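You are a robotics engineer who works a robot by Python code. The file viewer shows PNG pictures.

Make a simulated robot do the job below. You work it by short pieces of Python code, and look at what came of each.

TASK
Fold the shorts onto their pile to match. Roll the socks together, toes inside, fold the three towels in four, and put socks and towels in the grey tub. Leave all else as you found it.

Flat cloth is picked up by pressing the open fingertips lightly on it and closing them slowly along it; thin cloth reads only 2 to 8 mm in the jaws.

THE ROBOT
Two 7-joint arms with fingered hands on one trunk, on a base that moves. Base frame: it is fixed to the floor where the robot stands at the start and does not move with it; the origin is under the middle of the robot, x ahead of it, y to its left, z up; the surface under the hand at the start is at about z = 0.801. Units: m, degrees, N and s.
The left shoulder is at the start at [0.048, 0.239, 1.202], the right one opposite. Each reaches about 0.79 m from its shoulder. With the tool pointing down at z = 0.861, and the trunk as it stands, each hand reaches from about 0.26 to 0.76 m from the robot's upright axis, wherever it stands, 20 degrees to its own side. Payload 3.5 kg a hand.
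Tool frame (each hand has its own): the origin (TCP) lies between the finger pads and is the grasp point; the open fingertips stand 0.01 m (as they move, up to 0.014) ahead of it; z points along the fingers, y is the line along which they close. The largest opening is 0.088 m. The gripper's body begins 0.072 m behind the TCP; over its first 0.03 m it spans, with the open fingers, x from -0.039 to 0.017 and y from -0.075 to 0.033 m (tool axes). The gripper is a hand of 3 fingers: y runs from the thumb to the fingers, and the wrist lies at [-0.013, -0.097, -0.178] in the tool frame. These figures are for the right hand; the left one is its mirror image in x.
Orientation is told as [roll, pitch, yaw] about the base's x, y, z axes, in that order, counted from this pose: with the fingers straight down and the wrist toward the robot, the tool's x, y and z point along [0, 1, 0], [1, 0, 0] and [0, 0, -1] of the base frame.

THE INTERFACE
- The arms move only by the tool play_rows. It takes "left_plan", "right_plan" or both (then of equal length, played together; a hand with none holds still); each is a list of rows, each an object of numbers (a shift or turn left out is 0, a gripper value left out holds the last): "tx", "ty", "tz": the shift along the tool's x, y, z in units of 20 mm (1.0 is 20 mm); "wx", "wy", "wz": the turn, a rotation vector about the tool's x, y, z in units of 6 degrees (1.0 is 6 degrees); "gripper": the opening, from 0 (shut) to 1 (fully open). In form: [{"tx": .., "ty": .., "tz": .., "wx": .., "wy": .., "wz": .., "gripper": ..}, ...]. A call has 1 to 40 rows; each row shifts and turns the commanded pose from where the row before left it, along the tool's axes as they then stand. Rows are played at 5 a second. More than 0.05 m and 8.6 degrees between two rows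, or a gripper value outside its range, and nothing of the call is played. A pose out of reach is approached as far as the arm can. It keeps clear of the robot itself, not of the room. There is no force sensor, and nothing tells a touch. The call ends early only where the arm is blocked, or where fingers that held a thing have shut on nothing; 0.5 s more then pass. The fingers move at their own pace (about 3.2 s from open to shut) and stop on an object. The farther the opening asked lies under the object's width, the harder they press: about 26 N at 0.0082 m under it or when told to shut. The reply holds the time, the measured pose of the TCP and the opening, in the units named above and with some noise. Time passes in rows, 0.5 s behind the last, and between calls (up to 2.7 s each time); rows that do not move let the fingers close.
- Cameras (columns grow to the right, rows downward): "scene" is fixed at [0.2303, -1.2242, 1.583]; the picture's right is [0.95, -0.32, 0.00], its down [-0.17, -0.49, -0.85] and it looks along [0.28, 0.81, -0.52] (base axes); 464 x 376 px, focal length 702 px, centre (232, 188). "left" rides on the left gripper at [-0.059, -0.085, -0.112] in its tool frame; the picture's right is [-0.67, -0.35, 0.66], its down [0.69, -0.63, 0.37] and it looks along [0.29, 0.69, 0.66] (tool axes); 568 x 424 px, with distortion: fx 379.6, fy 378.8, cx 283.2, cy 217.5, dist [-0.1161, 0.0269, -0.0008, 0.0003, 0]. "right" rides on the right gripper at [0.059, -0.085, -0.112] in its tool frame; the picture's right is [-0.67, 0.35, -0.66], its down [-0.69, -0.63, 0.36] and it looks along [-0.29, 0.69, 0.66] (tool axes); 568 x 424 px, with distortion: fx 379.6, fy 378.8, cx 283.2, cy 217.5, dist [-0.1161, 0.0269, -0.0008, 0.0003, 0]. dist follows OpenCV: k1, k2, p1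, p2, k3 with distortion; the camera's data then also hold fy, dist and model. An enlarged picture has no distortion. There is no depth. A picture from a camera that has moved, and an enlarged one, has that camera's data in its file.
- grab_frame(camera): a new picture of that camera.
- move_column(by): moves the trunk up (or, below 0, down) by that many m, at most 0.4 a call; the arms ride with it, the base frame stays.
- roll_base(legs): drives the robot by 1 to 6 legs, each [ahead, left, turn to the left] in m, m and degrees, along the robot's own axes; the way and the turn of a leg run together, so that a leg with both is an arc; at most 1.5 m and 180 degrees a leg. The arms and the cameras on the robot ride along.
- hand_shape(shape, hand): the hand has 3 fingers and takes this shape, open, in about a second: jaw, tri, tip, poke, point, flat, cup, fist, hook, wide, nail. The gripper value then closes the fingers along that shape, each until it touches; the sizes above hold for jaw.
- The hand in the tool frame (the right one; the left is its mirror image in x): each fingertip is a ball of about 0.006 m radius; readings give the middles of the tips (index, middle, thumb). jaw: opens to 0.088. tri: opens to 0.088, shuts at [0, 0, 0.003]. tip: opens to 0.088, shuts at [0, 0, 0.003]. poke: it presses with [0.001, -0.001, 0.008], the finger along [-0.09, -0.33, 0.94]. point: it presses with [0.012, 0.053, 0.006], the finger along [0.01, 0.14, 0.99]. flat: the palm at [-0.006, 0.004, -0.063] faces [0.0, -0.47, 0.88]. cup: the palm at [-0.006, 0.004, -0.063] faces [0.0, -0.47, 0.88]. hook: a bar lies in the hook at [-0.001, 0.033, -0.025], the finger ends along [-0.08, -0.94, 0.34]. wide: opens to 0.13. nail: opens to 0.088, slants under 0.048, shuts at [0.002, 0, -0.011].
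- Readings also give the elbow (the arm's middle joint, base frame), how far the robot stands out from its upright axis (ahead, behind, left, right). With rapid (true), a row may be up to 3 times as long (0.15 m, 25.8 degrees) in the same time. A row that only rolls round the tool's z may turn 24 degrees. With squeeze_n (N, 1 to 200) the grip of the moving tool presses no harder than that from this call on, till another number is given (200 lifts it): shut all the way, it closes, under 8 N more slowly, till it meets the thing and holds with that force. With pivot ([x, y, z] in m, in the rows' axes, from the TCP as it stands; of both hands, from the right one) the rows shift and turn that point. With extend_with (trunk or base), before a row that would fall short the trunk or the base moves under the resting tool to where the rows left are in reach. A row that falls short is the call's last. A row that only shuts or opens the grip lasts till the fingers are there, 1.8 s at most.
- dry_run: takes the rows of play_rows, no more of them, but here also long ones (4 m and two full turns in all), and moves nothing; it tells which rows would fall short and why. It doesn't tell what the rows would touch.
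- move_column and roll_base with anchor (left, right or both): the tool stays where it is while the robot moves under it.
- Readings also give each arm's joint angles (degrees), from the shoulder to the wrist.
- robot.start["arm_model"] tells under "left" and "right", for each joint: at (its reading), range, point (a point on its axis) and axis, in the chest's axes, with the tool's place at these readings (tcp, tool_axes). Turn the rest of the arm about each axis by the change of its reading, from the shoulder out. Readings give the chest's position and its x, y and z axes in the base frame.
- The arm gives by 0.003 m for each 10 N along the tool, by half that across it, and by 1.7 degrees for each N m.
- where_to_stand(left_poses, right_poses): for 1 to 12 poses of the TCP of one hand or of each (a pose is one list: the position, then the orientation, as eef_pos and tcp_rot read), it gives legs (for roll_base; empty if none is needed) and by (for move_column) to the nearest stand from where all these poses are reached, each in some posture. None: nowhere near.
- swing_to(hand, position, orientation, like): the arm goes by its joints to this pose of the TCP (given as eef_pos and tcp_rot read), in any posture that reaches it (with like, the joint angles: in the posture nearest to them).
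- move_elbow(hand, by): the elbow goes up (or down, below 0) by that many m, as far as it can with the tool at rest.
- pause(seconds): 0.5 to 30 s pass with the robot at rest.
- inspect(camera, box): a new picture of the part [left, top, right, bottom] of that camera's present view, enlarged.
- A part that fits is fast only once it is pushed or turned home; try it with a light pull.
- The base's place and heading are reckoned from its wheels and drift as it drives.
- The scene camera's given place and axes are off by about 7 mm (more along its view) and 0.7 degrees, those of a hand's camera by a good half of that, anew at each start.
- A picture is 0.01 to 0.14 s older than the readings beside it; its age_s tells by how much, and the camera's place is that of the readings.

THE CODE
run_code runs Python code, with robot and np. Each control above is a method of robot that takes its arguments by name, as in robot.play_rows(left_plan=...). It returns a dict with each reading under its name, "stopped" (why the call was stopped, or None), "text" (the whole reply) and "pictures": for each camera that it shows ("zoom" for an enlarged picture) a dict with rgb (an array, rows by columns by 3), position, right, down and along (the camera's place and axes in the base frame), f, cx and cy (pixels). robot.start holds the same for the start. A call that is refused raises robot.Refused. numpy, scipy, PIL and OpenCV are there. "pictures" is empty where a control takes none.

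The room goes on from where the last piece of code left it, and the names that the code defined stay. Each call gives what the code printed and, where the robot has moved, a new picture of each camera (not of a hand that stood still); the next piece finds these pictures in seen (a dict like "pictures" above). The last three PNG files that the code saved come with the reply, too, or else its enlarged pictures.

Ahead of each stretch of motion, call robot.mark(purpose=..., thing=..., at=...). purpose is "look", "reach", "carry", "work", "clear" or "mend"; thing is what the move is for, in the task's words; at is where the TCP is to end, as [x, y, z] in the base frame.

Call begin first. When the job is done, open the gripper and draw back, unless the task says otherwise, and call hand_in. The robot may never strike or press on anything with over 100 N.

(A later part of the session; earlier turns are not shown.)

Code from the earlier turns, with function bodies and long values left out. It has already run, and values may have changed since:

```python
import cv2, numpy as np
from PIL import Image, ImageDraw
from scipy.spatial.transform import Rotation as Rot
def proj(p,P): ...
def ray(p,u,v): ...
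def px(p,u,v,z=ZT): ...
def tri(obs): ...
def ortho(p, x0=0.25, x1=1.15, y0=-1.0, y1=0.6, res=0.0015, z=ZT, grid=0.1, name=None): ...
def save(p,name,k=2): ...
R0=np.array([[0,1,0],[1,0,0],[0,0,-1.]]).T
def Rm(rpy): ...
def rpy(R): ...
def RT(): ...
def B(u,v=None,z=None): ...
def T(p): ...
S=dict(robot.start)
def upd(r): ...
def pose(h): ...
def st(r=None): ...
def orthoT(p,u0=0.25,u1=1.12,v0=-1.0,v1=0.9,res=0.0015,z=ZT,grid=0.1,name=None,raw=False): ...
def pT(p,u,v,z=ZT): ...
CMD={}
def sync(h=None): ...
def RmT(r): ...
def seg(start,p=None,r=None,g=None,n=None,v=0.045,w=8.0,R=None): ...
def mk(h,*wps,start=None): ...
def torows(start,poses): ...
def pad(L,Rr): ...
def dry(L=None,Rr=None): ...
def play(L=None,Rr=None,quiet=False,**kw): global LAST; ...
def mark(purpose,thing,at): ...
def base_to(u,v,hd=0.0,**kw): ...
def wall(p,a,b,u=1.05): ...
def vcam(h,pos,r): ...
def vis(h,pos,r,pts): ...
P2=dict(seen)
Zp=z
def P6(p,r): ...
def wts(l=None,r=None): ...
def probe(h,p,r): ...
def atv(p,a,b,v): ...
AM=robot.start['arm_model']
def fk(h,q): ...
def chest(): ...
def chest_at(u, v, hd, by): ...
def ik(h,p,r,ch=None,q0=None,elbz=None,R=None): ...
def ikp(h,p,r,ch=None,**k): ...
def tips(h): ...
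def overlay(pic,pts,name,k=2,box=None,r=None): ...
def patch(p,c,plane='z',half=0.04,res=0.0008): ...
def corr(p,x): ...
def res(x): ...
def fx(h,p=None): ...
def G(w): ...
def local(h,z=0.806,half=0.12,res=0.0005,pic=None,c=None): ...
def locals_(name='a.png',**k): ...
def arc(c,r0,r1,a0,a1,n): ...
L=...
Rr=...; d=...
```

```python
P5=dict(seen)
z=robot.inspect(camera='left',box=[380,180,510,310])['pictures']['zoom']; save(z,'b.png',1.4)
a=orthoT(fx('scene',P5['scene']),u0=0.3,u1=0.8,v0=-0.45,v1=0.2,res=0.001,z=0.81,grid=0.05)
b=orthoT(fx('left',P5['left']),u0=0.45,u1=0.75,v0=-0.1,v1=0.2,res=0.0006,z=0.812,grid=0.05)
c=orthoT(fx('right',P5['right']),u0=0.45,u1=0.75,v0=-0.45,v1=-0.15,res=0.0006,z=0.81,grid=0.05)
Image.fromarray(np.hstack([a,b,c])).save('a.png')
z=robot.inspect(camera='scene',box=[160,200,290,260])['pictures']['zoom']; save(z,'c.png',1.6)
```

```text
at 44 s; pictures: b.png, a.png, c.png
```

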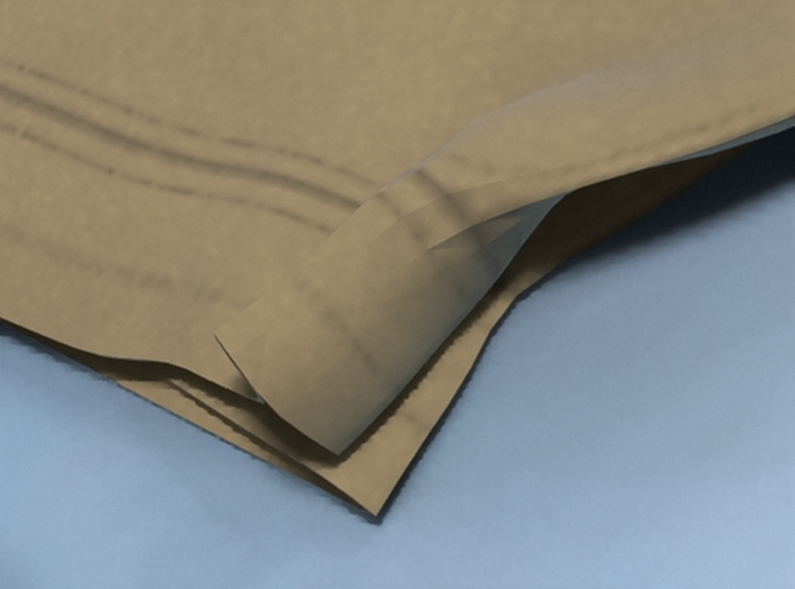

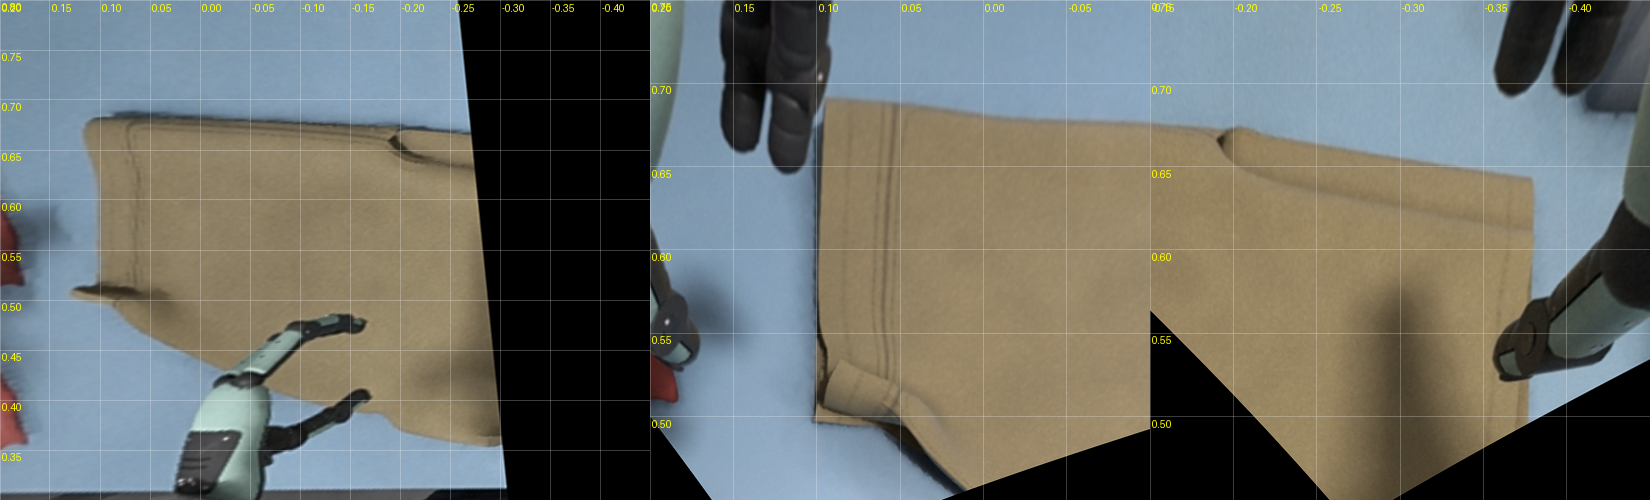

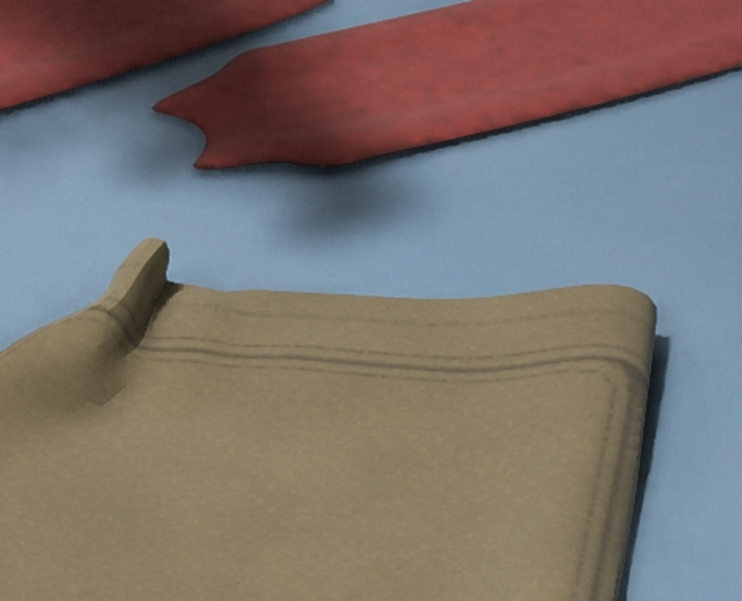

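```python
gl=((0.66,0.078,0.812),(0,-3,-115)); gr=((0.522,0.078,0.812),(0,-3,-70))
wts(l=[gl],r=[gr])
wts(l=[gl,((0.6,-0.05,1.05),(0,0,-90))],r=[gr,((0.47,-0.08,1.05),(0,0,-45))])
for bu,bv,hd,by in((0.08,0.25,-25,-0.1),(0.08,0.2,-20,-0.1),(0.08,0.3,-35,-0.1),(0.08,0.22,-30,-0.07),(0.09,0.15,-10,-0.1)):
    ch=chest_at(bu,bv,hd,by);print(bu,bv,hd,by)
    ikp('left',*gl,ch); ikp('right',*gr,ch)
```

```text
legs: [[0.15, 0.15, 0.0]] | by: -0.1
legs: [[0.15, 0.225, 0.0], [0.0, 0.0, -15.0]] | by: -0.1
0.08 0.25 -25 -0.1
left (0.66, 0.078, 0.812) (0, -3, -115) err 0.0 0.0 q [  62.   19.   -9.   66.  101. -114.  -26.] elbow [0.508 0.354 0.915]
right (0.522, 0.078, 0.812) (0, -3, -70) err 0.0 0.0 q [  44.  -21.  -30.   89.   24. -160.  139.] elbow [0.24  0.073 0.851]
0.08 0.2 -20 -0.1
left (0.66, 0.078, 0.812) (0, -3, -115) err 0.0 0.0 q [  61.   18.  -10.   66.  104. -118.  -26.] elbow [0.495 0.337 0.913]
right (0.522, 0.078, 0.812) (0, -3, -70) err 7.7 3.1 q [  42.  -21.  -33.   91.   25. -162.  146.] elbow [0.245 0.039 0.845]
0.08 0.3 -35 -0.1
left (0.66, 0.078, 0.812) (0, -3, -115) err 0.0 0.0 q [  56.   25.   -7.   72.  101. -111.  -22.] elbow [0.529 0.372 0.906]
right (0.522, 0.078, 0.812) (0, -3, -70) err 0.0 0.0 q [  50.  -21.  -31.   83.   20. -146.  127.] elbow [0.225 0.092 0.866]
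0.08 0.22 -30 -0.07
left (0.66, 0.078, 0.812) (0, -3, -115) err 0.0 0.0 q [  50.   24.   -6.   70.  102. -113.  -29.] elbow [0.499 0.348 0.926]
right (0.522, 0.078, 0.812) (0, -3, -70) err 0.0 0.0 q [  49.  -21.  -40.   74.   31. -151.  147.] elbow [0.237 0.031 0.906]
0.09 0.15 -10 -0.1
left (0.66, 0.078, 0.812) (0, -3, -115) err 0.0 0.0 q [  66.   11.  -11.   61.  104. -121.  -30.] elbow [0.477 0.316 0.923]
right (0.522, 0.078, 0.812) (0, -3, -70) err 15.2 6.4 q [  33.  -21.  -33.   99.   17. -162.  147.] elbow [0.249 0.019 0.829]
at 44 s; pictures: scene
```

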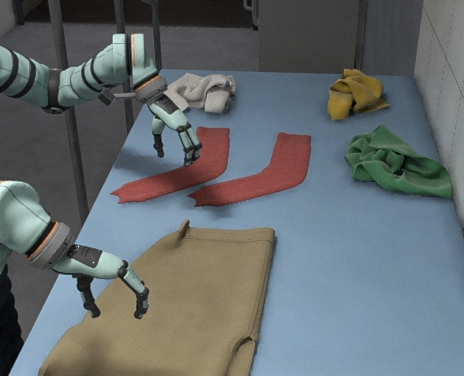

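```python
def margin(h,q):
    rg=np.array(AM[h]['range']);return float(np.min(np.minimum(q-rg[:,0],rg[:,1]-q)))
QN={'left':[50,20,-5,75,60,-110,20],'right':[50,10,10,75,30,-120,50]}
out=[]
gr=((0.522,0.078,0.812),(0,-3,-65))
for bu in(0.06,0.09):
  for bv in(0.3,0.36,0.42):
    for hd in(-25,-35,-45):
      for by in(-0.06,-0.11):
        ch=chest_at(bu,bv,hd,by)
        a=ik('left',*gl,ch,q0=QN['left']);b=ik('right',*gr,ch,q0=QN['right'])
        if a[1]<0.001 and b[1]<0.001: out.append((min(margin('left',a[0]),margin('right',b[0])),bu,bv,hd,by,np.round(a[0]),np.round(a[3][3],2),np.round(b[0]),np.round(b[3][3],2)))
for o in sorted(out,key=lambda x:-x[0])[:14]: print(*o)
```

```text
4.70876820916056 0.06 0.42 -35 -0.11 [ 85.  11.   6.  23.  76. -96. -45.] [0.5  0.36 1.  ] [  51.  -18.  -11.   86.    1. -122.   90.] [0.21 0.19 0.85]
4.330993902279744 0.09 0.42 -35 -0.11 [  75.    9.    3.   44.   79. -104.  -32.] [0.52 0.38 0.95] [  46.  -19.  -13.   95.    1. -125.   88.] [0.22 0.2  0.84]
3.844717457506814 0.09 0.42 -45 -0.06 [ 61.  16.   6.  47.  79. -99. -37.] [0.52 0.37 0.97] [  48.  -19.  -22.   71.    1. -108.   91.] [0.19 0.18 0.92]
3.2980213266766327 0.09 0.36 -35 -0.06 [  63.   10.    4.   46.   80. -102.  -40.] [0.5  0.36 0.98] [  39.  -20.  -22.   83.   -2. -117.   97.] [0.19 0.16 0.89]
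2.816450921498703 0.06 0.42 -45 -0.06 [ 69.  18.   8.  30.  77. -94. -48.] [0.5  0.36 1.01] [  56.  -20.  -19.   59.    0. -103.   93.] [0.18 0.18 0.94]
2.754523202265098 0.06 0.36 -35 -0.06 [ 73.  13.   7.  26.  77. -95. -52.] [0.49 0.34 1.02] [  46.  -20.  -19.   74.   -2. -114.   98.] [0.19 0.15 0.91]
2.212166033613144 0.06 0.36 -25 -0.11 [ 92.   5.   8.  11.  73. -93. -54.] [0.49 0.34 1.03] [  43.  -21.  -10.   97.   -4. -129.   93.] [0.22 0.17 0.83]
2.0000008966988894 0.09 0.3 -45 -0.11 [  44.   30.    8.   89.  106. -123.   -9.] [0.54 0.36 0.86] [  58.  -21.  -42.   78.   33. -145.  129.] [0.22 0.06 0.88]
2.0000007583238357 0.09 0.36 -45 -0.11 [  53.   23.    7.   79.   97. -120.  -13.] [0.54 0.36 0.87] [  54.  -21.  -31.   81.   16. -133.  108.] [0.21 0.12 0.86]
2.0000004113031693 0.06 0.36 -45 -0.06 [  55.   20.   10.   54.   85. -108.  -36.] [0.5  0.35 0.96] [  57.  -21.  -31.   59.   10. -111.  106.] [0.18 0.12 0.95]
2.0000003755471667 0.06 0.3 -25 -0.11 [  73.    8.    4.   49.   86. -115.  -33.] [0.49 0.34 0.94] [  45.  -21.  -20.   93.    5. -141.  110.] [0.22 0.12 0.84]
2.0000002052211556 0.09 0.3 -45 -0.06 [  41.   22.   10.   77.   94. -117.  -24.] [0.51 0.35 0.91] [  52.  -21.  -43.   68.   20. -125.  120.] [0.2  0.08 0.93]
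2.0000000171518053 0.09 0.36 -25 -0.11 [  78.    3.    1.   42.   80. -106.  -35.] [0.5  0.36 0.96] [  38.  -21.  -13.  105.   -4. -132.   92.] [0.23 0.18 0.82]
2.0000000080427185 0.09 0.3 -25 -0.11 [  67.    8.    0.   61.   90. -119.  -25.] [0.5  0.35 0.91] [  39.  -21.  -24.  101.    5. -144.  110.] [0.23 0.12 0.82]
at 44 s; pictures: none, as the robot has not moved
```

```python
L=mk('left',dict(p=(0.553,0.075,0.86),r=(0,0,0),g=G(0.018),n=7),dict(p=(0.551,0.075,0.8155),n=4),dict(p=(0.551-0.033,0.075,0.8155),g=G(0.084),n=13),dict(p=(0.518,0.085,0.86),n=2),dict(p=(0.51,0.14,0.94),r=(0,0,-30),g=G(0.06),n=4))
d=dry(L)
if 'every row' in d['text']:
    mark('mend','turned-up corner of the shorts',(0.518,0.075,0.8155))
    r=play(L); st()
    z=robot.inspect(camera='scene',box=[160,200,290,260])['pictures']['zoom']; save(z,'c.png',1.6)
```

```text
DRY every row is in reach
left fingertips at the last pose, as now bent (base frame): [[0.535, -0.122, 0.936], [0.547, -0.114, 0.936], [0.504, -0.068, 0.936]]
left err mm [ 0.8 -0.4 -1. ] deg 0.1 w 0.0578
left T [0.5108 0.1396 0.939 ] rpyT [  0.1   0.  -30.1] w 0.0578 j [28.8, 48.4, -8.1, 113.8, 85.9, -97.8, 33.9] elbT [0.21 0.32 0.99]
right T [ 0.4906 -0.3006  0.9485] rpyT [ -0.3 -10.1   0.1] w 0.05 j [24.3, 12.7, -9.8, 131.0, 44.5, -124.8, 64.1] elbT [ 0.2  -0.41  0.89]
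base T [ 0.023 -0.123] 0.2 trunk [-0.248, 0.207] chestT [ 0.029 -0.124  1.173] out [0.55, 0.26, 0.53, 0.35] t 50.3
at 50 s; pictures: scene, left, c.png
```

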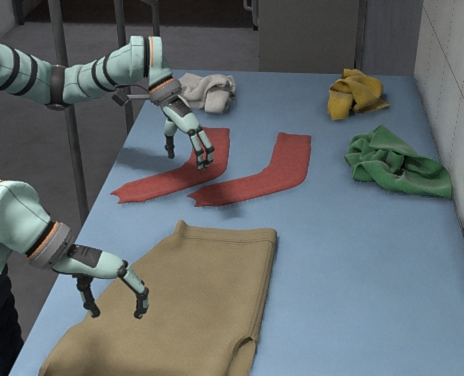

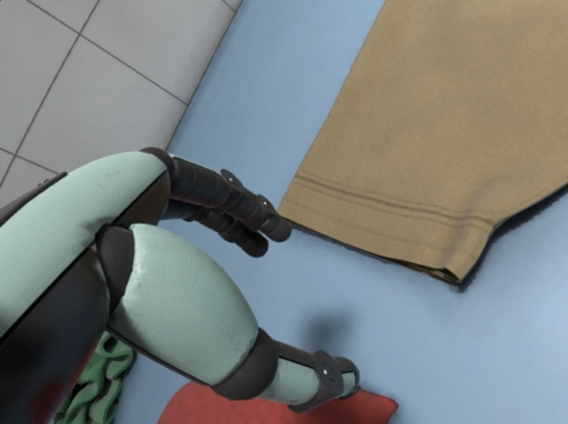

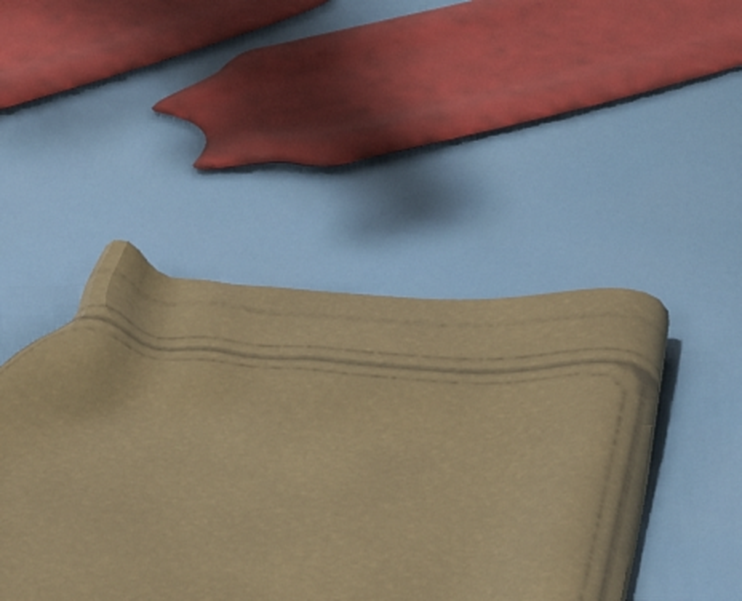

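```python
P6_=dict(seen)
orthoT(fx('left'),u0=0.45,u1=0.75,v0=-0.1,v1=0.2,res=0.0006,z=0.812,grid=0.02,name='a.png')
mark('reach','shorts',(0.52,0.078,0.86))
r=base_to(0.09,0.42,-42); st(r)
if not r['stopped']:
    r=upd(robot.move_column(by=-0.04)); sync(); st(r)
L=mk('left',dict(p=(0.66,0.078,0.87),r=(0,-3,-112),g=G(0.06),n=10),dict(p=(0.66,0.078,0.812),n=3))
Rr=mk('right',dict(p=(0.518,0.078,0.87),r=(0,-3,-62),g=G(0.06),n=10),dict(p=(0.518,0.078,0.812),n=3))
d=dry(L,Rr)
```

```text
left T [0.6299 0.2692 0.9383] rpyT [  0.    0.  -72.6] w 0.0612 j [28.7, 48.4, -8.1, 113.7, 85.7, -97.8, 34.0] elbT [0.53 0.61 0.99]
right T [ 0.3162 -0.0405  0.9489] rpyT [ -0.2 -10.  -42.6] w 0.05 j [24.3, 12.6, -9.7, 131.0, 44.7, -124.9, 64.1] elbT [0.02 0.08 0.89]
base T [0.092 0.404] -42.4 trunk [-0.247, 0.207] chestT [0.097 0.402 1.173] out [0.55, 0.26, 0.53, 0.35] t 53.8
left T [0.6295 0.2692 0.8987] rpyT [  0.1   0.  -72.5] w 0.0612 j [37.7, 72.6, -28.4, 117.8, 85.8, -70.8, 37.8] elbT [0.58 0.65 1.05]
right T [ 0.3153 -0.0401  0.9095] rpyT [ -0.2 -10.  -42.6] w 0.05 j [25.7, 13.1, -9.6, 134.4, 46.7, -128.6, 66.9] elbT [0.03 0.07 0.85]
base T [0.092 0.404] -42.4 trunk [-0.207, 0.247] chestT [0.107 0.392 1.132] out [0.55, 0.26, 0.58, 0.35] t 55.0
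DRY every row is in reach
left fingertips at the last pose, as now bent (base frame): [[0.6, -0.235, 0.81], [0.609, -0.246, 0.811], [0.656, -0.19, 0.807]]
right fingertips at the last pose, as now bent (base frame): [[0.508, -0.185, 0.81], [0.494, -0.185, 0.809], [0.501, -0.123, 0.807]]
at 55 s; pictures: scene, right, left, a.png
```

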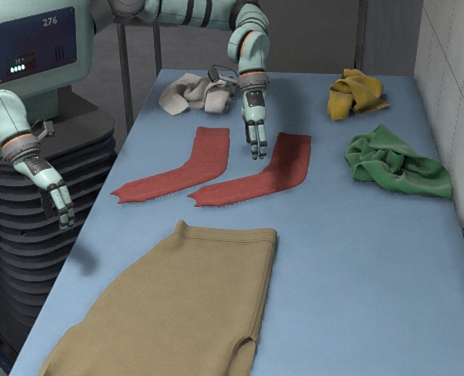

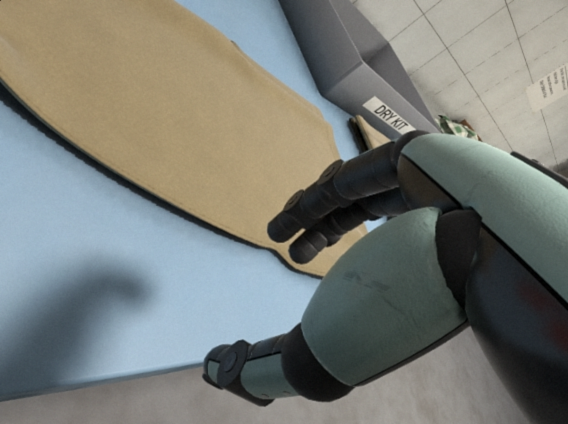

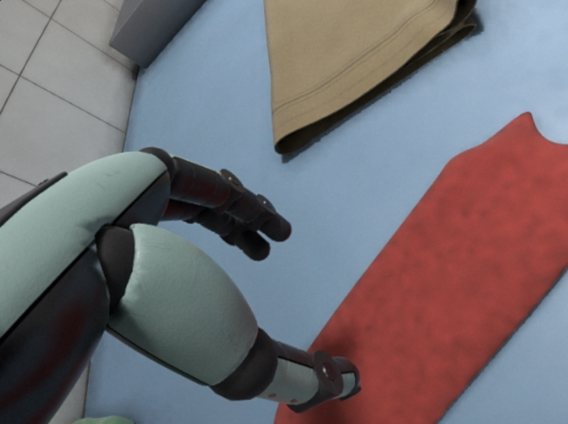

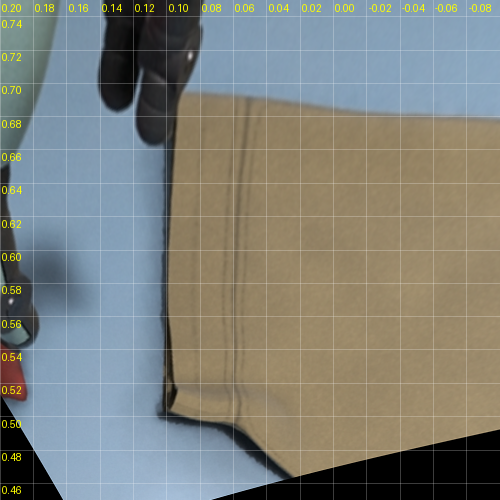

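```python
P7=dict(seen)
r=play(L[:-3],Rr[:len(Rr)-3]); st()
lp=robot.grab_frame(camera='left')['pictures']['left']; rp=robot.grab_frame(camera='right')['pictures']['right']
Image.fromarray(np.hstack([local('left',0.81,pic=lp),local('right',0.81,pic=rp),local('left',0.803,pic=P7['left'],c=(0.59,0.1))])).save('a.png')
```

```text
left err mm [ 0.5 -1.   0. ] deg 0.2 w 0.0612
right err mm [ 1.7 -1.1  0.1] deg 0.1 w 0.0616
left T [0.6605 0.077  0.87  ] rpyT [-1.000e-01 -3.100e+00 -1.121e+02] w 0.0612 j [67.4, 34.9, -35.7, 56.8, 109.4, -82.3, -26.5] elbT [0.57 0.42 1.02]
right T [0.5197 0.0769 0.8701] rpyT [ -0.   -3.1 -62. ] w 0.0616 j [57.6, -3.3, -37.0, 83.5, 39.3, -133.3, 115.4] elbT [0.2  0.09 0.93]
base T [0.092 0.404] -42.4 trunk [-0.207, 0.247] chestT [0.108 0.391 1.132] out [0.68, 0.26, 0.41, 0.31] t 58.3
at 58 s; pictures: scene, right, left, a.png
```

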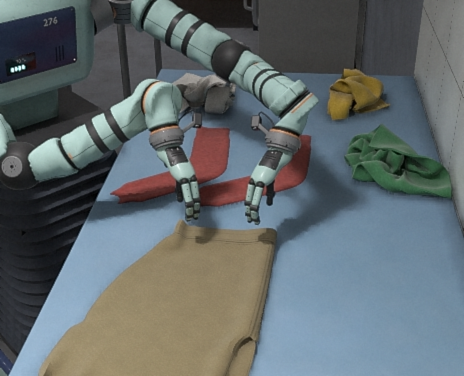

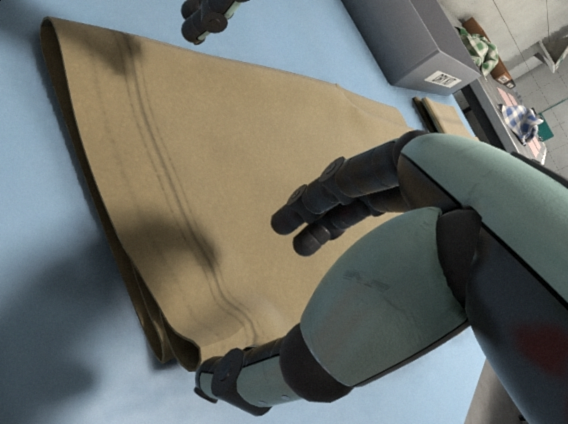

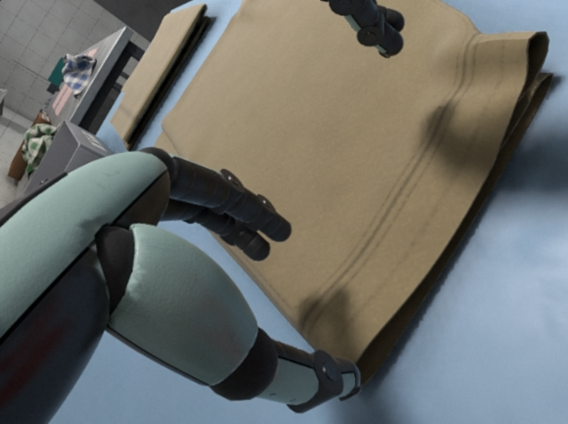

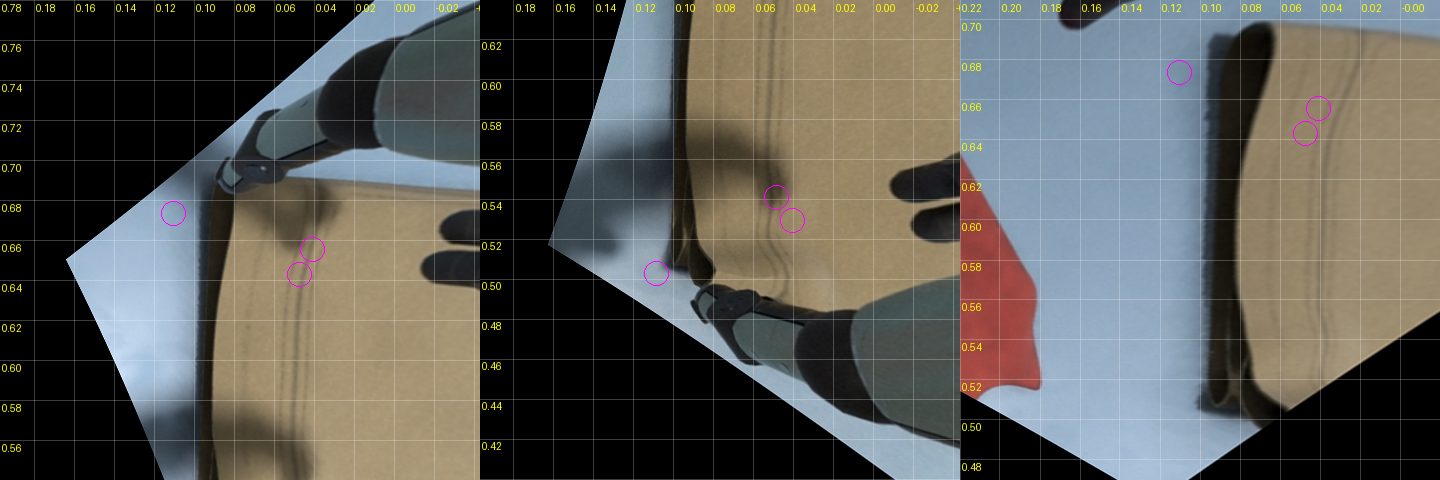

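```python
def ydir(yaw): return np.array([np.cos(np.radians(yaw)),np.sin(np.radians(yaw)),0])
def pinch(h,p,yaw,w,z,pit=0,hold='fingers',n=12,start=None,frac=0.9):
    # set down at p (TCP), then close; hold: which tips stay where they are
    p=np.array([p[0],p[1],z]);s={'fingers':1,'thumb':-1,'none':0}[hold]
    return mk(h,dict(p=p+[0,0,0.015],r=(0,pit,yaw),g=G(w),n=2),dict(p=p,n=3),dict(p=p+s*ydir(yaw)*w/2*frac,g=0,n=n),dict(n=2),start=start)
L=pinch('left',(0.66,0.078),-112,0.061,0.8105,-3)
Rr=pinch('right',(0.531,0.081),-62,0.061,0.8105,-3)
d=dry(L,Rr)
if 'every row' in d['text']:
    mark('reach','shorts',T(Rr[-1][0]))
    r=play(L,Rr); st(); print(S['left_fingertips'],S['right_fingertips'])
```

```text
DRY every row is in reach
left fingertips at the last pose, as now bent (base frame): [[0.58, -0.253, 0.809], [0.588, -0.264, 0.81], [0.635, -0.209, 0.806]]
right fingertips at the last pose, as now bent (base frame): [[0.522, -0.219, 0.808], [0.509, -0.221, 0.809], [0.514, -0.149, 0.806]]
left err mm [ 0.2 -0.4  4.5] deg 0.3 w 0.008
right err mm [ 1.5 -0.7  4.2] deg 0.5 w 0.0078
left T [0.6499 0.0522 0.815 ] rpyT [ 1.000e-01 -3.300e+00 -1.121e+02] w 0.008 j [67.7, 26.6, -35.7, 44.2, 105.3, -76.2, -36.5] elbT [0.55 0.39 1.01]
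right T [0.5454 0.0561 0.8147] rpyT [  0.2  -3.4 -61.9] w 0.0078 j [62.8, 1.2, -46.6, 69.5, 38.0, -113.2, 113.8] elbT [0.21 0.07 0.95]
base T [0.092 0.404] -42.4 trunk [-0.207, 0.247] chestT [0.107 0.392 1.131] out [0.68, 0.26, 0.37, 0.31] t 62.5
[[-0.0047, 0.0087, 0.0026], [0.0091, 0.0072, 0.0014], [-0.0027, 0.0005, -0.0004]] [[0.0051, 0.0088, 0.0025], [-0.0103, 0.0068, 0.0021], [0.0014, -0.0026, -0.0004]]
at 63 s; pictures: scene, right, left
```

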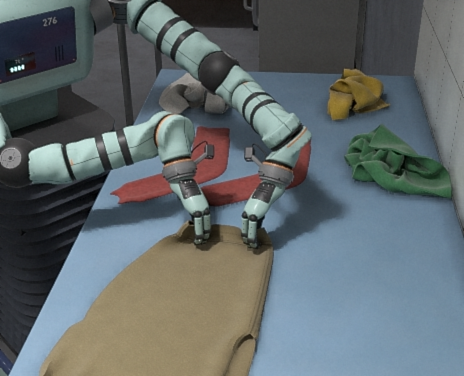

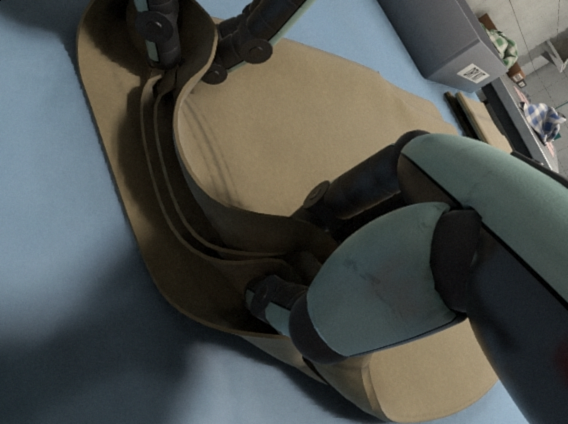

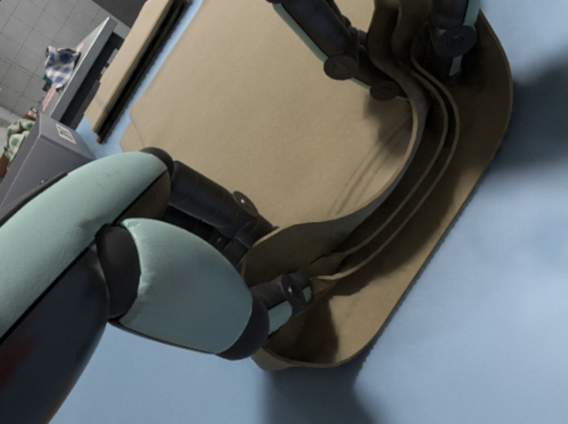

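```python
def pairpose(c,ang,sep,pit=0,toeL=22,toeR=28,dz=0):
    # c: middle of the two TCPs; ang: way the pair faces (0 = +u)
    e=ydir(ang+90);c=np.array(c,float)
    Rz=lambda a:Rot.from_euler('z',a,degrees=True).as_matrix();Ry=Rot.from_euler('y',pit,degrees=True).as_matrix()
    RL=RT()@Rz(ang)@Ry@Rz(-toeL)@R0;RR=RT()@Rz(ang)@Ry@Rz(toeR)@R0
    return dict(p=c+e*sep/2-[0,0,dz/2],R=RL),dict(p=c-e*sep/2+[0,0,dz/2],R=RR)
def pairpath(keys):
    # keys: list of (c,ang,sep,pit,dz,n); the first is the present state
    L=[];Rr=[];cl,cr=CMD['left'],CMD['right']
    for a,b in zip(keys[:-1],keys[1:]):
        n=b[-1]
        for k in range(1,n+1):
            f=k/n;c=np.array(a[0])*(1-f)+np.array(b[0])*f;q=[a[i]*(1-f)+b[i]*f for i in range(1,5)]
            l,r_=pairpose(c,q[0],q[1],q[2],TOE[0],TOE[1],q[3])
            L.append((B(l['p']),l['R'],cl[2]));Rr.append((B(r_['p']),r_['R'],cr[2]))
    return L,Rr
TOE=(22,28)
K0=((0.598,0.054,0.815),-90,0.105,-3,0,0)
K1=((0.60,0.045,0.88),-90,0.108,-6,0,4)
K2=((0.60,0.02,1.08),-80,0.112,-20,0.008,7)
L,Rr=pairpath([K0,K1,K2]); d=dry(L,Rr)
if 'every row' in d['text']:
    mark('carry','shorts',T(Rr[-1][0]))
    r=play(L,Rr); st()
```

```text
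DRY every row is in reach
left fingertips at the last pose, as now bent (base frame): [[0.594, -0.261, 1.076], [0.608, -0.266, 1.079], [0.602, -0.254, 1.077]]
right fingertips at the last pose, as now bent (base frame): [[0.503, -0.235, 1.084], [0.488, -0.236, 1.086], [0.497, -0.224, 1.083]]
left err mm [ 0.  -0.6  0.8] deg 0.3 w 0.0011
right err mm [ 1.4 -1.   0. ] deg 0.2 w 0.0044
left T [0.6552 0.0291 1.0768] rpyT [   7.5  -18.6 -103.1] w 0.0011 j [78.4, 41.0, -30.2, 70.9, 104.0, -76.1, -6.3] elbT [0.59 0.42 1.09]
right T [0.5462 0.0093 1.084 ] rpyT [ -9.5 -17.6 -50.4] w 0.0044 j [82.7, 4.8, -29.9, 82.2, 51.5, -143.0, 101.2] elbT [0.25 0.04 1.06]
base T [0.092 0.404] -42.4 trunk [-0.207, 0.247] chestT [0.108 0.391 1.132] out [0.7, 0.26, 0.43, 0.31] t 65.3
at 66 s; pictures: scene, right, left
```

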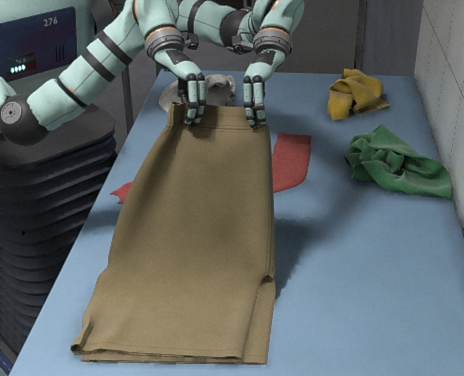

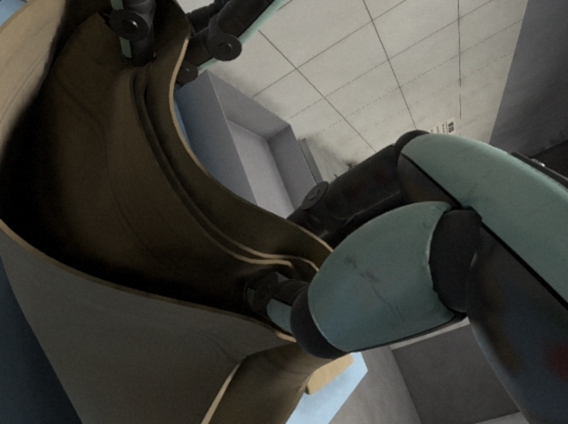

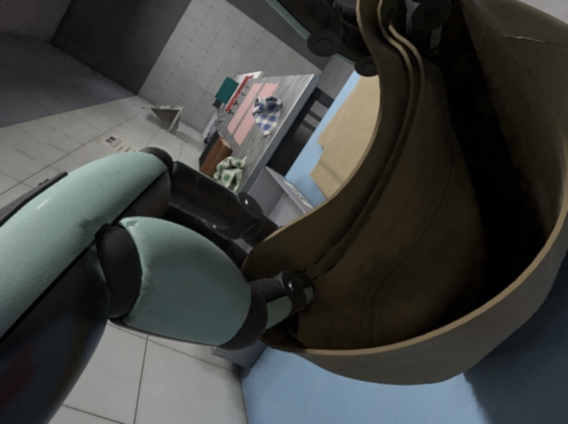

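```python
P8=dict(seen)
zp=fx('right',Zp); 
k=1.6
pr=fx('right',P2['right'])
A={'farL':(15,139),'farR':(159,124),'nearL':(101,351),'nearR':(270,271),'hem1':(227,157),'hem2':(238,163)}
for zz in(0.815,0.825,0.835): print(zz,{n:pT(pr,*q,zz)[:2].tolist() for n,q in A.items()})
im=np.hstack([cv2.resize(P7['right']['rgb'][90:170,330:420],None,fx=6,fy=6,interpolation=cv2.INTER_CUBIC),cv2.resize(P5['right']['rgb'][344:424,290:380],None,fx=6,fy=6,interpolation=cv2.INTER_CUBIC)])
Image.fromarray(im).save('a.png')
Image.fromarray(cv2.resize(lp['rgb'][0:160,90:230],None,fx=5,fy=5,interpolation=cv2.INTER_CUBIC)).save('b.png')
```

```text
0.815 {'farL': [0.6647, -0.4757], 'farR': [0.6499, -0.6716], 'nearL': [0.3918, -0.4662], 'nearR': [0.372, -0.7434], 'hem1': [0.5724, -0.7651], 'hem2': [0.5574, -0.7814]}
0.825 {'farL': [0.66, -0.4733], 'farR': [0.6455, -0.6651], 'nearL': [0.3928, -0.464], 'nearR': [0.3735, -0.7355], 'hem1': [0.5696, -0.7568], 'hem2': [0.5549, -0.7727]}
0.835 {'farL': [0.6554, -0.4709], 'farR': [0.6412, -0.6587], 'nearL': [0.3938, -0.4618], 'nearR': [0.3749, -0.7275], 'hem1': [0.5669, -0.7484], 'hem2': [0.5525, -0.7639]}
at 66 s; pictures: a.png, b.png
```

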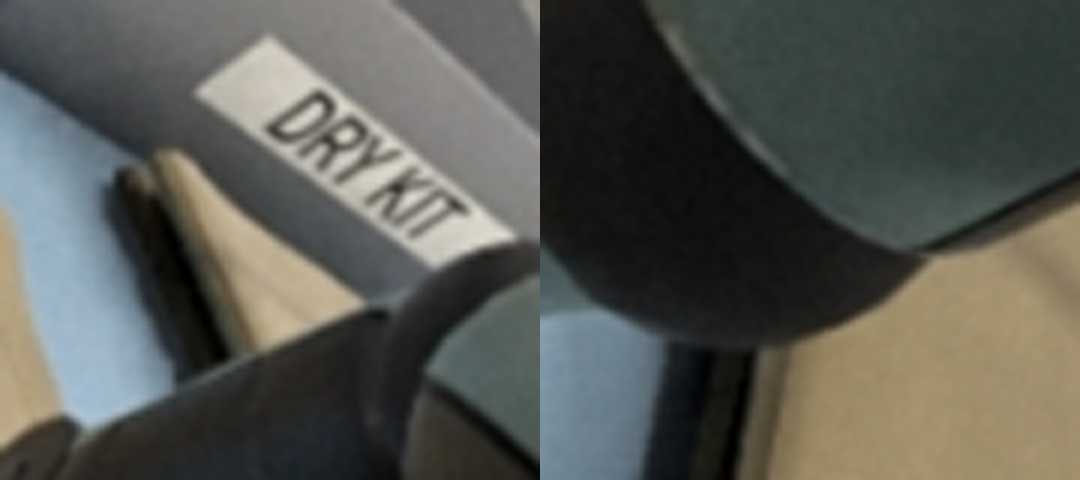

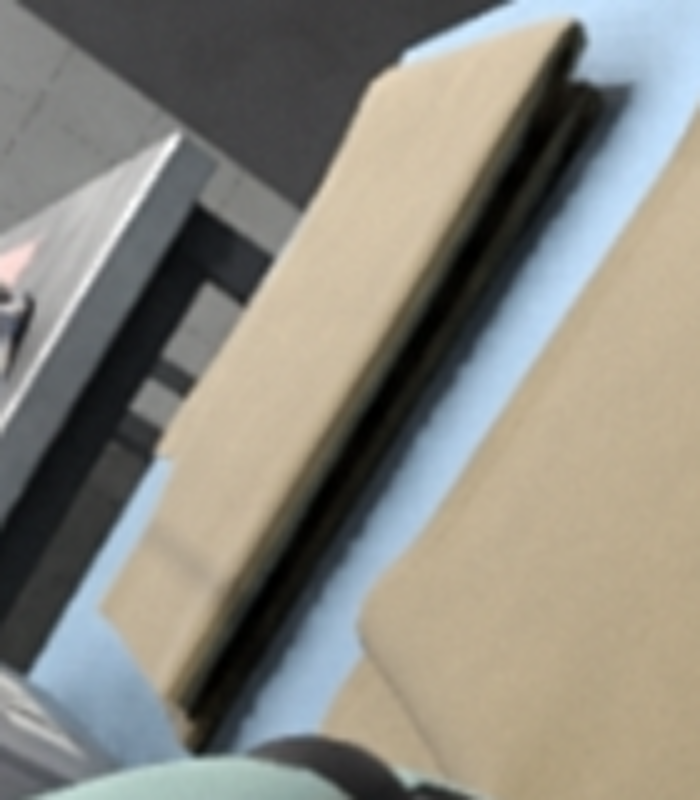

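```python
l2=fx('left',lp); r7=fx('right',P7['right'])
for n,obs in {'farL':[(pr,16,139),(r7,330+168/6-.5,90+150/6-.5),(l2,90+166/5-.5,692/5-.5)],'farR':[(pr,159,124),(l2,90+102/5-.5,608/5-.5)],'nearL':[(pr,102,350),(l2,90+570/5-.5,20/5-.5)],'nearR':[(pr,270,271),(l2,90+378/5-.5,76/5-.5)],'hem':[(pr,227,157),(l2,90+160/5-.5,452/5-.5)]}.items():
    X,e=tri(obs); print(n,np.round(T(X),4),e)
K2b=((0.60,0.02,1.18),-80,0.112,-20,0.008,0)
K3=((0.49,0.05,1.31),-44,0.112,-38,0.008,10)
TOE=(22,28)
for by in(0.03,0.06):
  ch=chest_at(0.092,0.404,-42.4,by)
  for K in(K2b,K3):
    l,r_=pairpose(K[0],K[1],K[2],K[3],*TOE,K[4]); ikp('left',l['p'].round(3),None,ch,R=l['R']); ikp('right',r_['p'].round(3),None,ch,R=r_['R'])
```

```text
farL [ 0.6541 -0.4752  0.8309] [array([3. , 1.9]), array([-0.9, -2.6]), array([ 0.8, -0.5])]
farR [ 0.6433 -0.6622  0.8294] [array([0.1, 0.2]), array([-0.1,  0.1])]
nearL [ 0.3962 -0.4637  0.8358] [array([-0.1, -1.9]), array([ 0.8, -1.1])]
nearR [ 0.3762 -0.7281  0.835 ] [array([-0.1, -1. ]), array([ 0.5, -0.5])]
hem [ 0.5692 -0.7561  0.8257] [array([0.1, 0.1]), array([-0.1,  0. ])]
left [0.655 0.03  1.176] None err 0.0 0.0 q [ 77.  36. -31.  60. 105. -75. -14.] elbow [0.562 0.417 1.207]
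right [0.545 0.01  1.184] None err 0.0 0.0 q [  82.    6.  -34.   74.   50. -132.   97.] elbow [0.23  0.048 1.184]
left [0.529 0.09  1.306] None err 0.0 0.0 q [  76.   36.  -27.  115.   65. -111.   69.] elbow [0.563 0.42  1.203]
right [0.451 0.01  1.314] None err 0.0 0.0 q [  74.   24.  -19.  113.   63. -121.   61.] elbow [ 0.16  -0.032  1.178]
left [0.655 0.03  1.176] None err 0.0 0.0 q [ 73.  34. -31.  59. 104. -73. -18.] elbow [0.556 0.42  1.222]
right [0.545 0.01  1.184] None err 0.0 0.0 q [  78.    6.  -38.   74.   48. -127.   97.] elbow [0.22  0.048 1.201]
left [0.529 0.09  1.306] None err 0.0 0.0 q [  69.   31.  -25.  117.   58. -110.   65.] elbow [0.549 0.421 1.195]
right [0.451 0.01  1.314] None err 0.0 0.0 q [  70.   26.  -23.  115.   59. -115.   61.] elbow [ 0.141 -0.036  1.192]
at 66 s; pictures: none, as the robot has not moved
```

```python
mark('carry','shorts',(0.451,0.01,1.314))
r=upd(robot.move_column(by=0.10)); sync(); st(r)
L,Rr=pairpath([K2b,((0.58,0.03,1.27),-72,0.112,-27,0.008,4),K3[:-1]+(7,)]); d=dry(L,Rr)
if 'every row' in d['text'] and not r['stopped']:
    r=play(L,Rr); st()
```

```text
left T [0.6561 0.0283 1.1749] rpyT [   7.5  -18.3 -103.3] w 0.0011 j [76.0, 32.5, -25.9, 57.4, 102.0, -78.7, -14.4] elbT [0.55 0.41 1.2 ]
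right T [0.547  0.0075 1.1818] rpyT [ -9.6 -17.6 -50.5] w 0.0042 j [81.3, 6.7, -35.2, 73.5, 50.2, -130.0, 97.0] elbT [0.23 0.05 1.19]
base T [0.092 0.404] -42.4 trunk [-0.307, 0.147] chestT [0.086 0.411 1.233] out [0.7, 0.26, 0.39, 0.31] t 68.0
DRY every row is in reach
left fingertips at the last pose, as now bent (base frame): [[0.509, -0.155, 1.308], [0.525, -0.148, 1.311], [0.513, -0.144, 1.306]]
right fingertips at the last pose, as now bent (base frame): [[0.421, -0.186, 1.317], [0.409, -0.194, 1.321], [0.41, -0.182, 1.315]]
left err mm [-1.5  1.1  1.3] deg 0.4 w 0.0009
right err mm [-0.9  1.8  2.5] deg 0.2 w 0.0042
left T [0.5274 0.0914 1.3073] rpyT [ 16.4 -35.2 -71.4] w 0.0009 j [80.0, 43.5, -35.7, 115.7, 65.8, -103.2, 73.9] elbT [0.57 0.45 1.24]
right T [0.4502 0.0115 1.3165] rpyT [-20.3 -32.9 -10.1] w 0.0042 j [76.7, 30.4, -25.0, 113.2, 65.5, -116.5, 65.4] elbT [ 0.14 -0.05  1.2 ]
base T [0.092 0.404] -42.4 trunk [-0.307, 0.147] chestT [0.085 0.412 1.234] out [0.56, 0.26, 0.43, 0.37] t 72.1
at 72 s; pictures: scene, right, left
```

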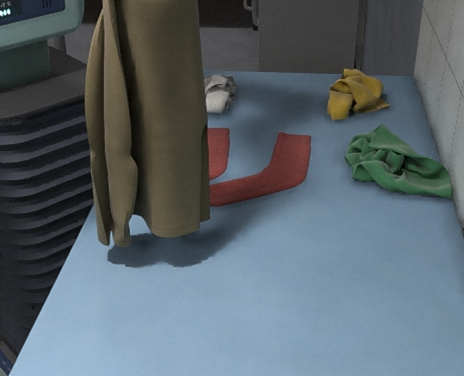

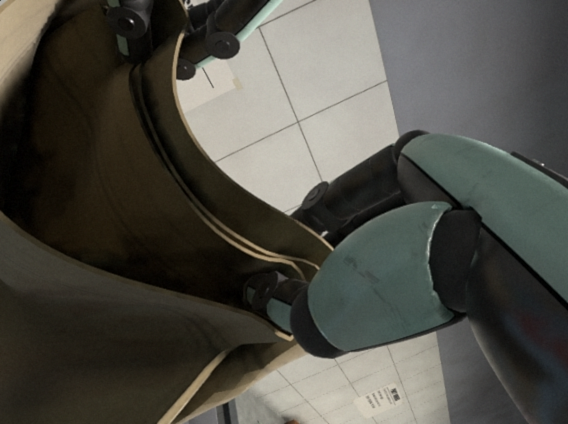

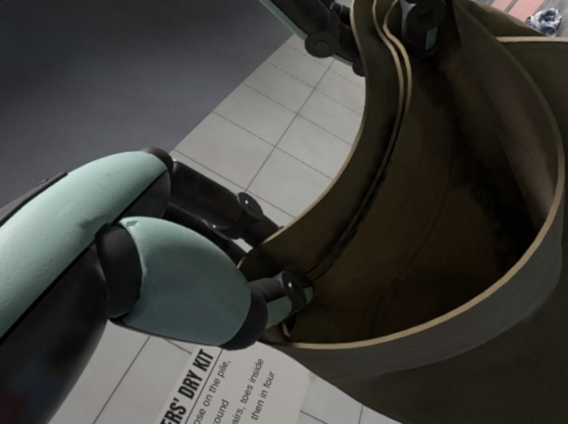

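```python
P9=dict(seen)
z=robot.inspect(camera='scene',box=[50,60,260,290])['pictures']['zoom']
im=np.clip((z['rgb']/255.)**0.6*255,0,255).astype(np.uint8); Image.fromarray(im).resize((im.shape[1]*2,im.shape[0]*2),Image.LANCZOS).save('a.png')
orthoT(fx('scene'),u0=0.28,u1=0.7,v0=-0.2,v1=0.3,res=0.0007,z=0.802,grid=0.05,name='b.png')
for q in[(103,244),(122,246),(165,237),(197,232),(208,220)]: print(q,[pT(fx('scene'),*q,zz)[:2].tolist() for zz in(0.85,0.87,0.89)])
```

```text
(103, 244) [[0.3834, -0.0233], [0.3929, -0.0501], [0.4024, -0.0769]]
(122, 246) [[0.4187, -0.0259], [0.4272, -0.0527], [0.4357, -0.0795]]
(165, 237) [[0.4895, 0.0085], [0.4961, -0.0192], [0.5027, -0.0469]]
(197, 232) [[0.5447, 0.0296], [0.5498, 0.0013], [0.5549, -0.0269]]
(208, 220) [[0.5593, 0.0703], [0.564, 0.0409], [0.5687, 0.0116]]
at 76 s; pictures: a.png, b.png
```

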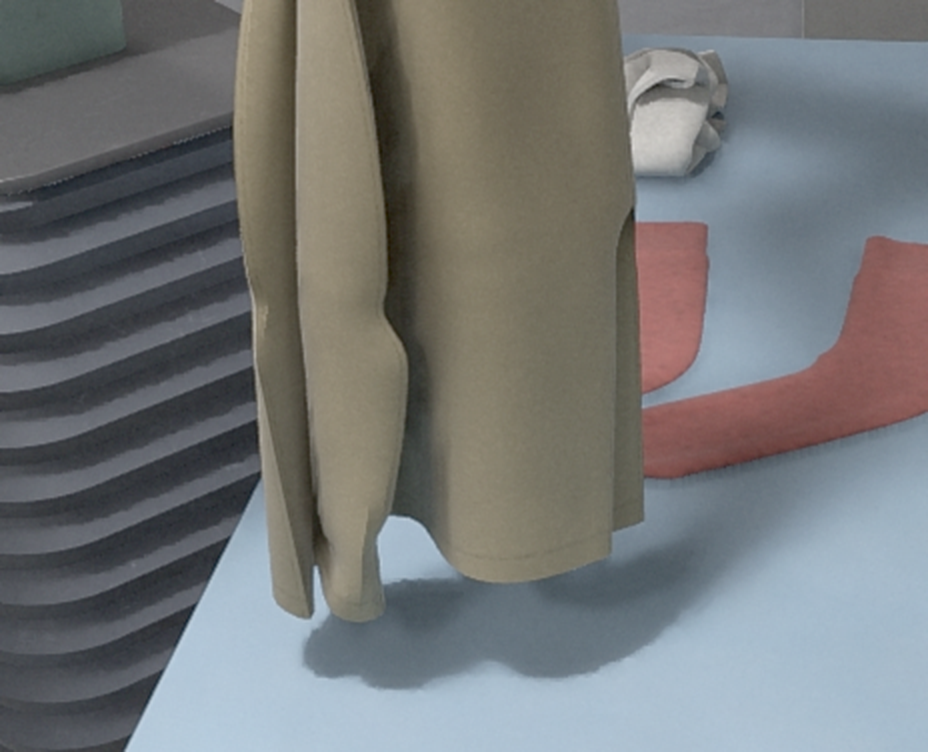

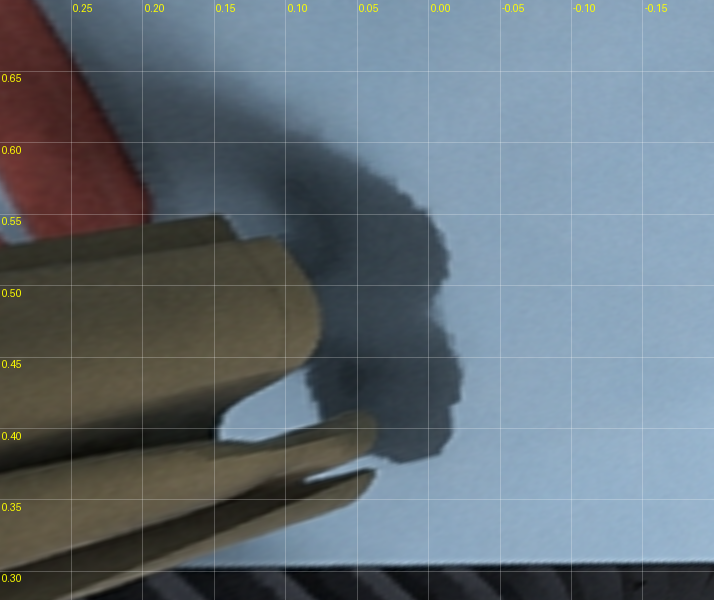

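```python
mark('work','shorts',(0.39,-0.056,1.08))
r=base_to(0.0,0.0,0); st(r)
def pairnow():
    a,b=T(CMD['left'][0]),T(CMD['right'][0]);d=a-b
    return (a+b)/2,np.degrees(np.arctan2(d[1],d[0]))-90,np.hypot(d[0],d[1]),-d[2]
c,ang,sep,dz=pairnow(); print(c,ang,sep,dz)
keys=[(c,ang,sep,-38,dz,0),((0.72,0.0,1.295),0,0.112,-40,0.015,6),((0.72,0.0,1.28),0,0.112,-40,0.015,3),((0.61,0,1.185),0,0.112,-35,0.012,6),((0.50,0,1.115),0,0.112,-22,0.006,6),((0.40,0,1.08),0,0.112,-10,0.004,6)]
L,Rr=pairpath(keys); d=dry(L,Rr)
```

```text
left T [0.5407 0.0922 1.3076] rpyT [ 16.4 -35.3 -27.3] w 0.0009 j [80.0, 43.5, -35.7, 115.7, 65.8, -103.2, 73.9] elbT [0.33 0.38 1.24]
right T [ 0.5405 -0.0187  1.317 ] rpyT [-20.4 -33.   34. ] w 0.004 j [76.8, 30.4, -25.0, 113.2, 65.5, -116.5, 65.5] elbT [ 0.36 -0.28  1.2 ]
base T [0.009 0.011] 1.8 trunk [-0.307, 0.147] chestT [-0.     0.015  1.234] out [0.55, 0.26, 0.43, 0.37] t 78.6
[0.54060735 0.03671394 1.3123    ] -0.09442087009061595 0.11088016053379426 0.009399999999999853
DRY every row is in reach
left fingertips at the last pose, as now bent (base frame): [[0.388, -0.134, 1.074], [0.395, -0.119, 1.078], [0.384, -0.124, 1.077]]
right fingertips at the last pose, as now bent (base frame): [[0.346, -0.22, 1.08], [0.343, -0.235, 1.081], [0.335, -0.224, 1.081]]
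at 79 s; pictures: scene, right, left
```

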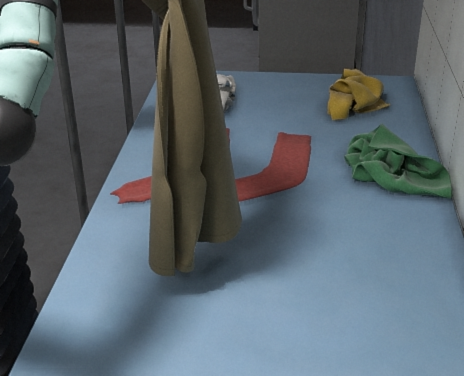

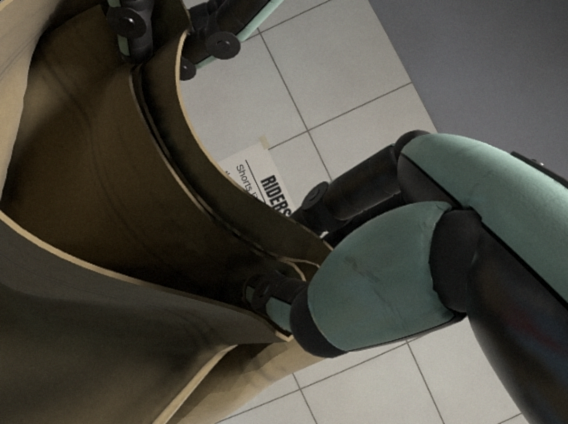

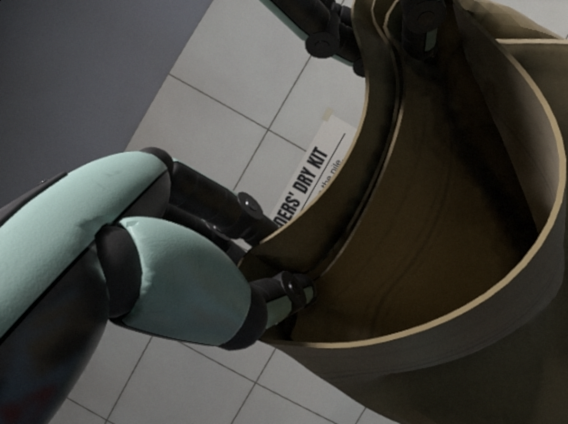

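```python
r=play(L,Rr); st()
z=robot.inspect(camera='scene',box=[40,130,330,376])['pictures']['zoom']; save(z,'b.png',1.6)
```

```text
left err mm [ 0.3 -1.8 -0.1] deg 0.4 w 0.0
right err mm [ 0.4 -1.9  0.2] deg 0.3 w 0.004
left T [0.4003 0.0542 1.0779] rpyT [  4.   -9.4 -22.6] w 0.0 j [57.7, 32.4, -47.0, 134.8, 77.7, -130.0, 104.9] elbT [0.3  0.36 1.11]
right T [ 0.4004 -0.0579  1.0822] rpyT [-4.9 -8.9 28.1] w 0.004 j [46.5, 34.6, -33.3, 140.2, 81.7, -133.1, 93.2] elbT [ 0.28 -0.34  1.07]
base T [0.009 0.011] 1.8 trunk [-0.307, 0.147] chestT [-1.000e-03  1.300e-02  1.235e+00] out [0.43, 0.26, 0.41, 0.44] t 88.4
at 89 s; pictures: scene, right, left, b.png
```

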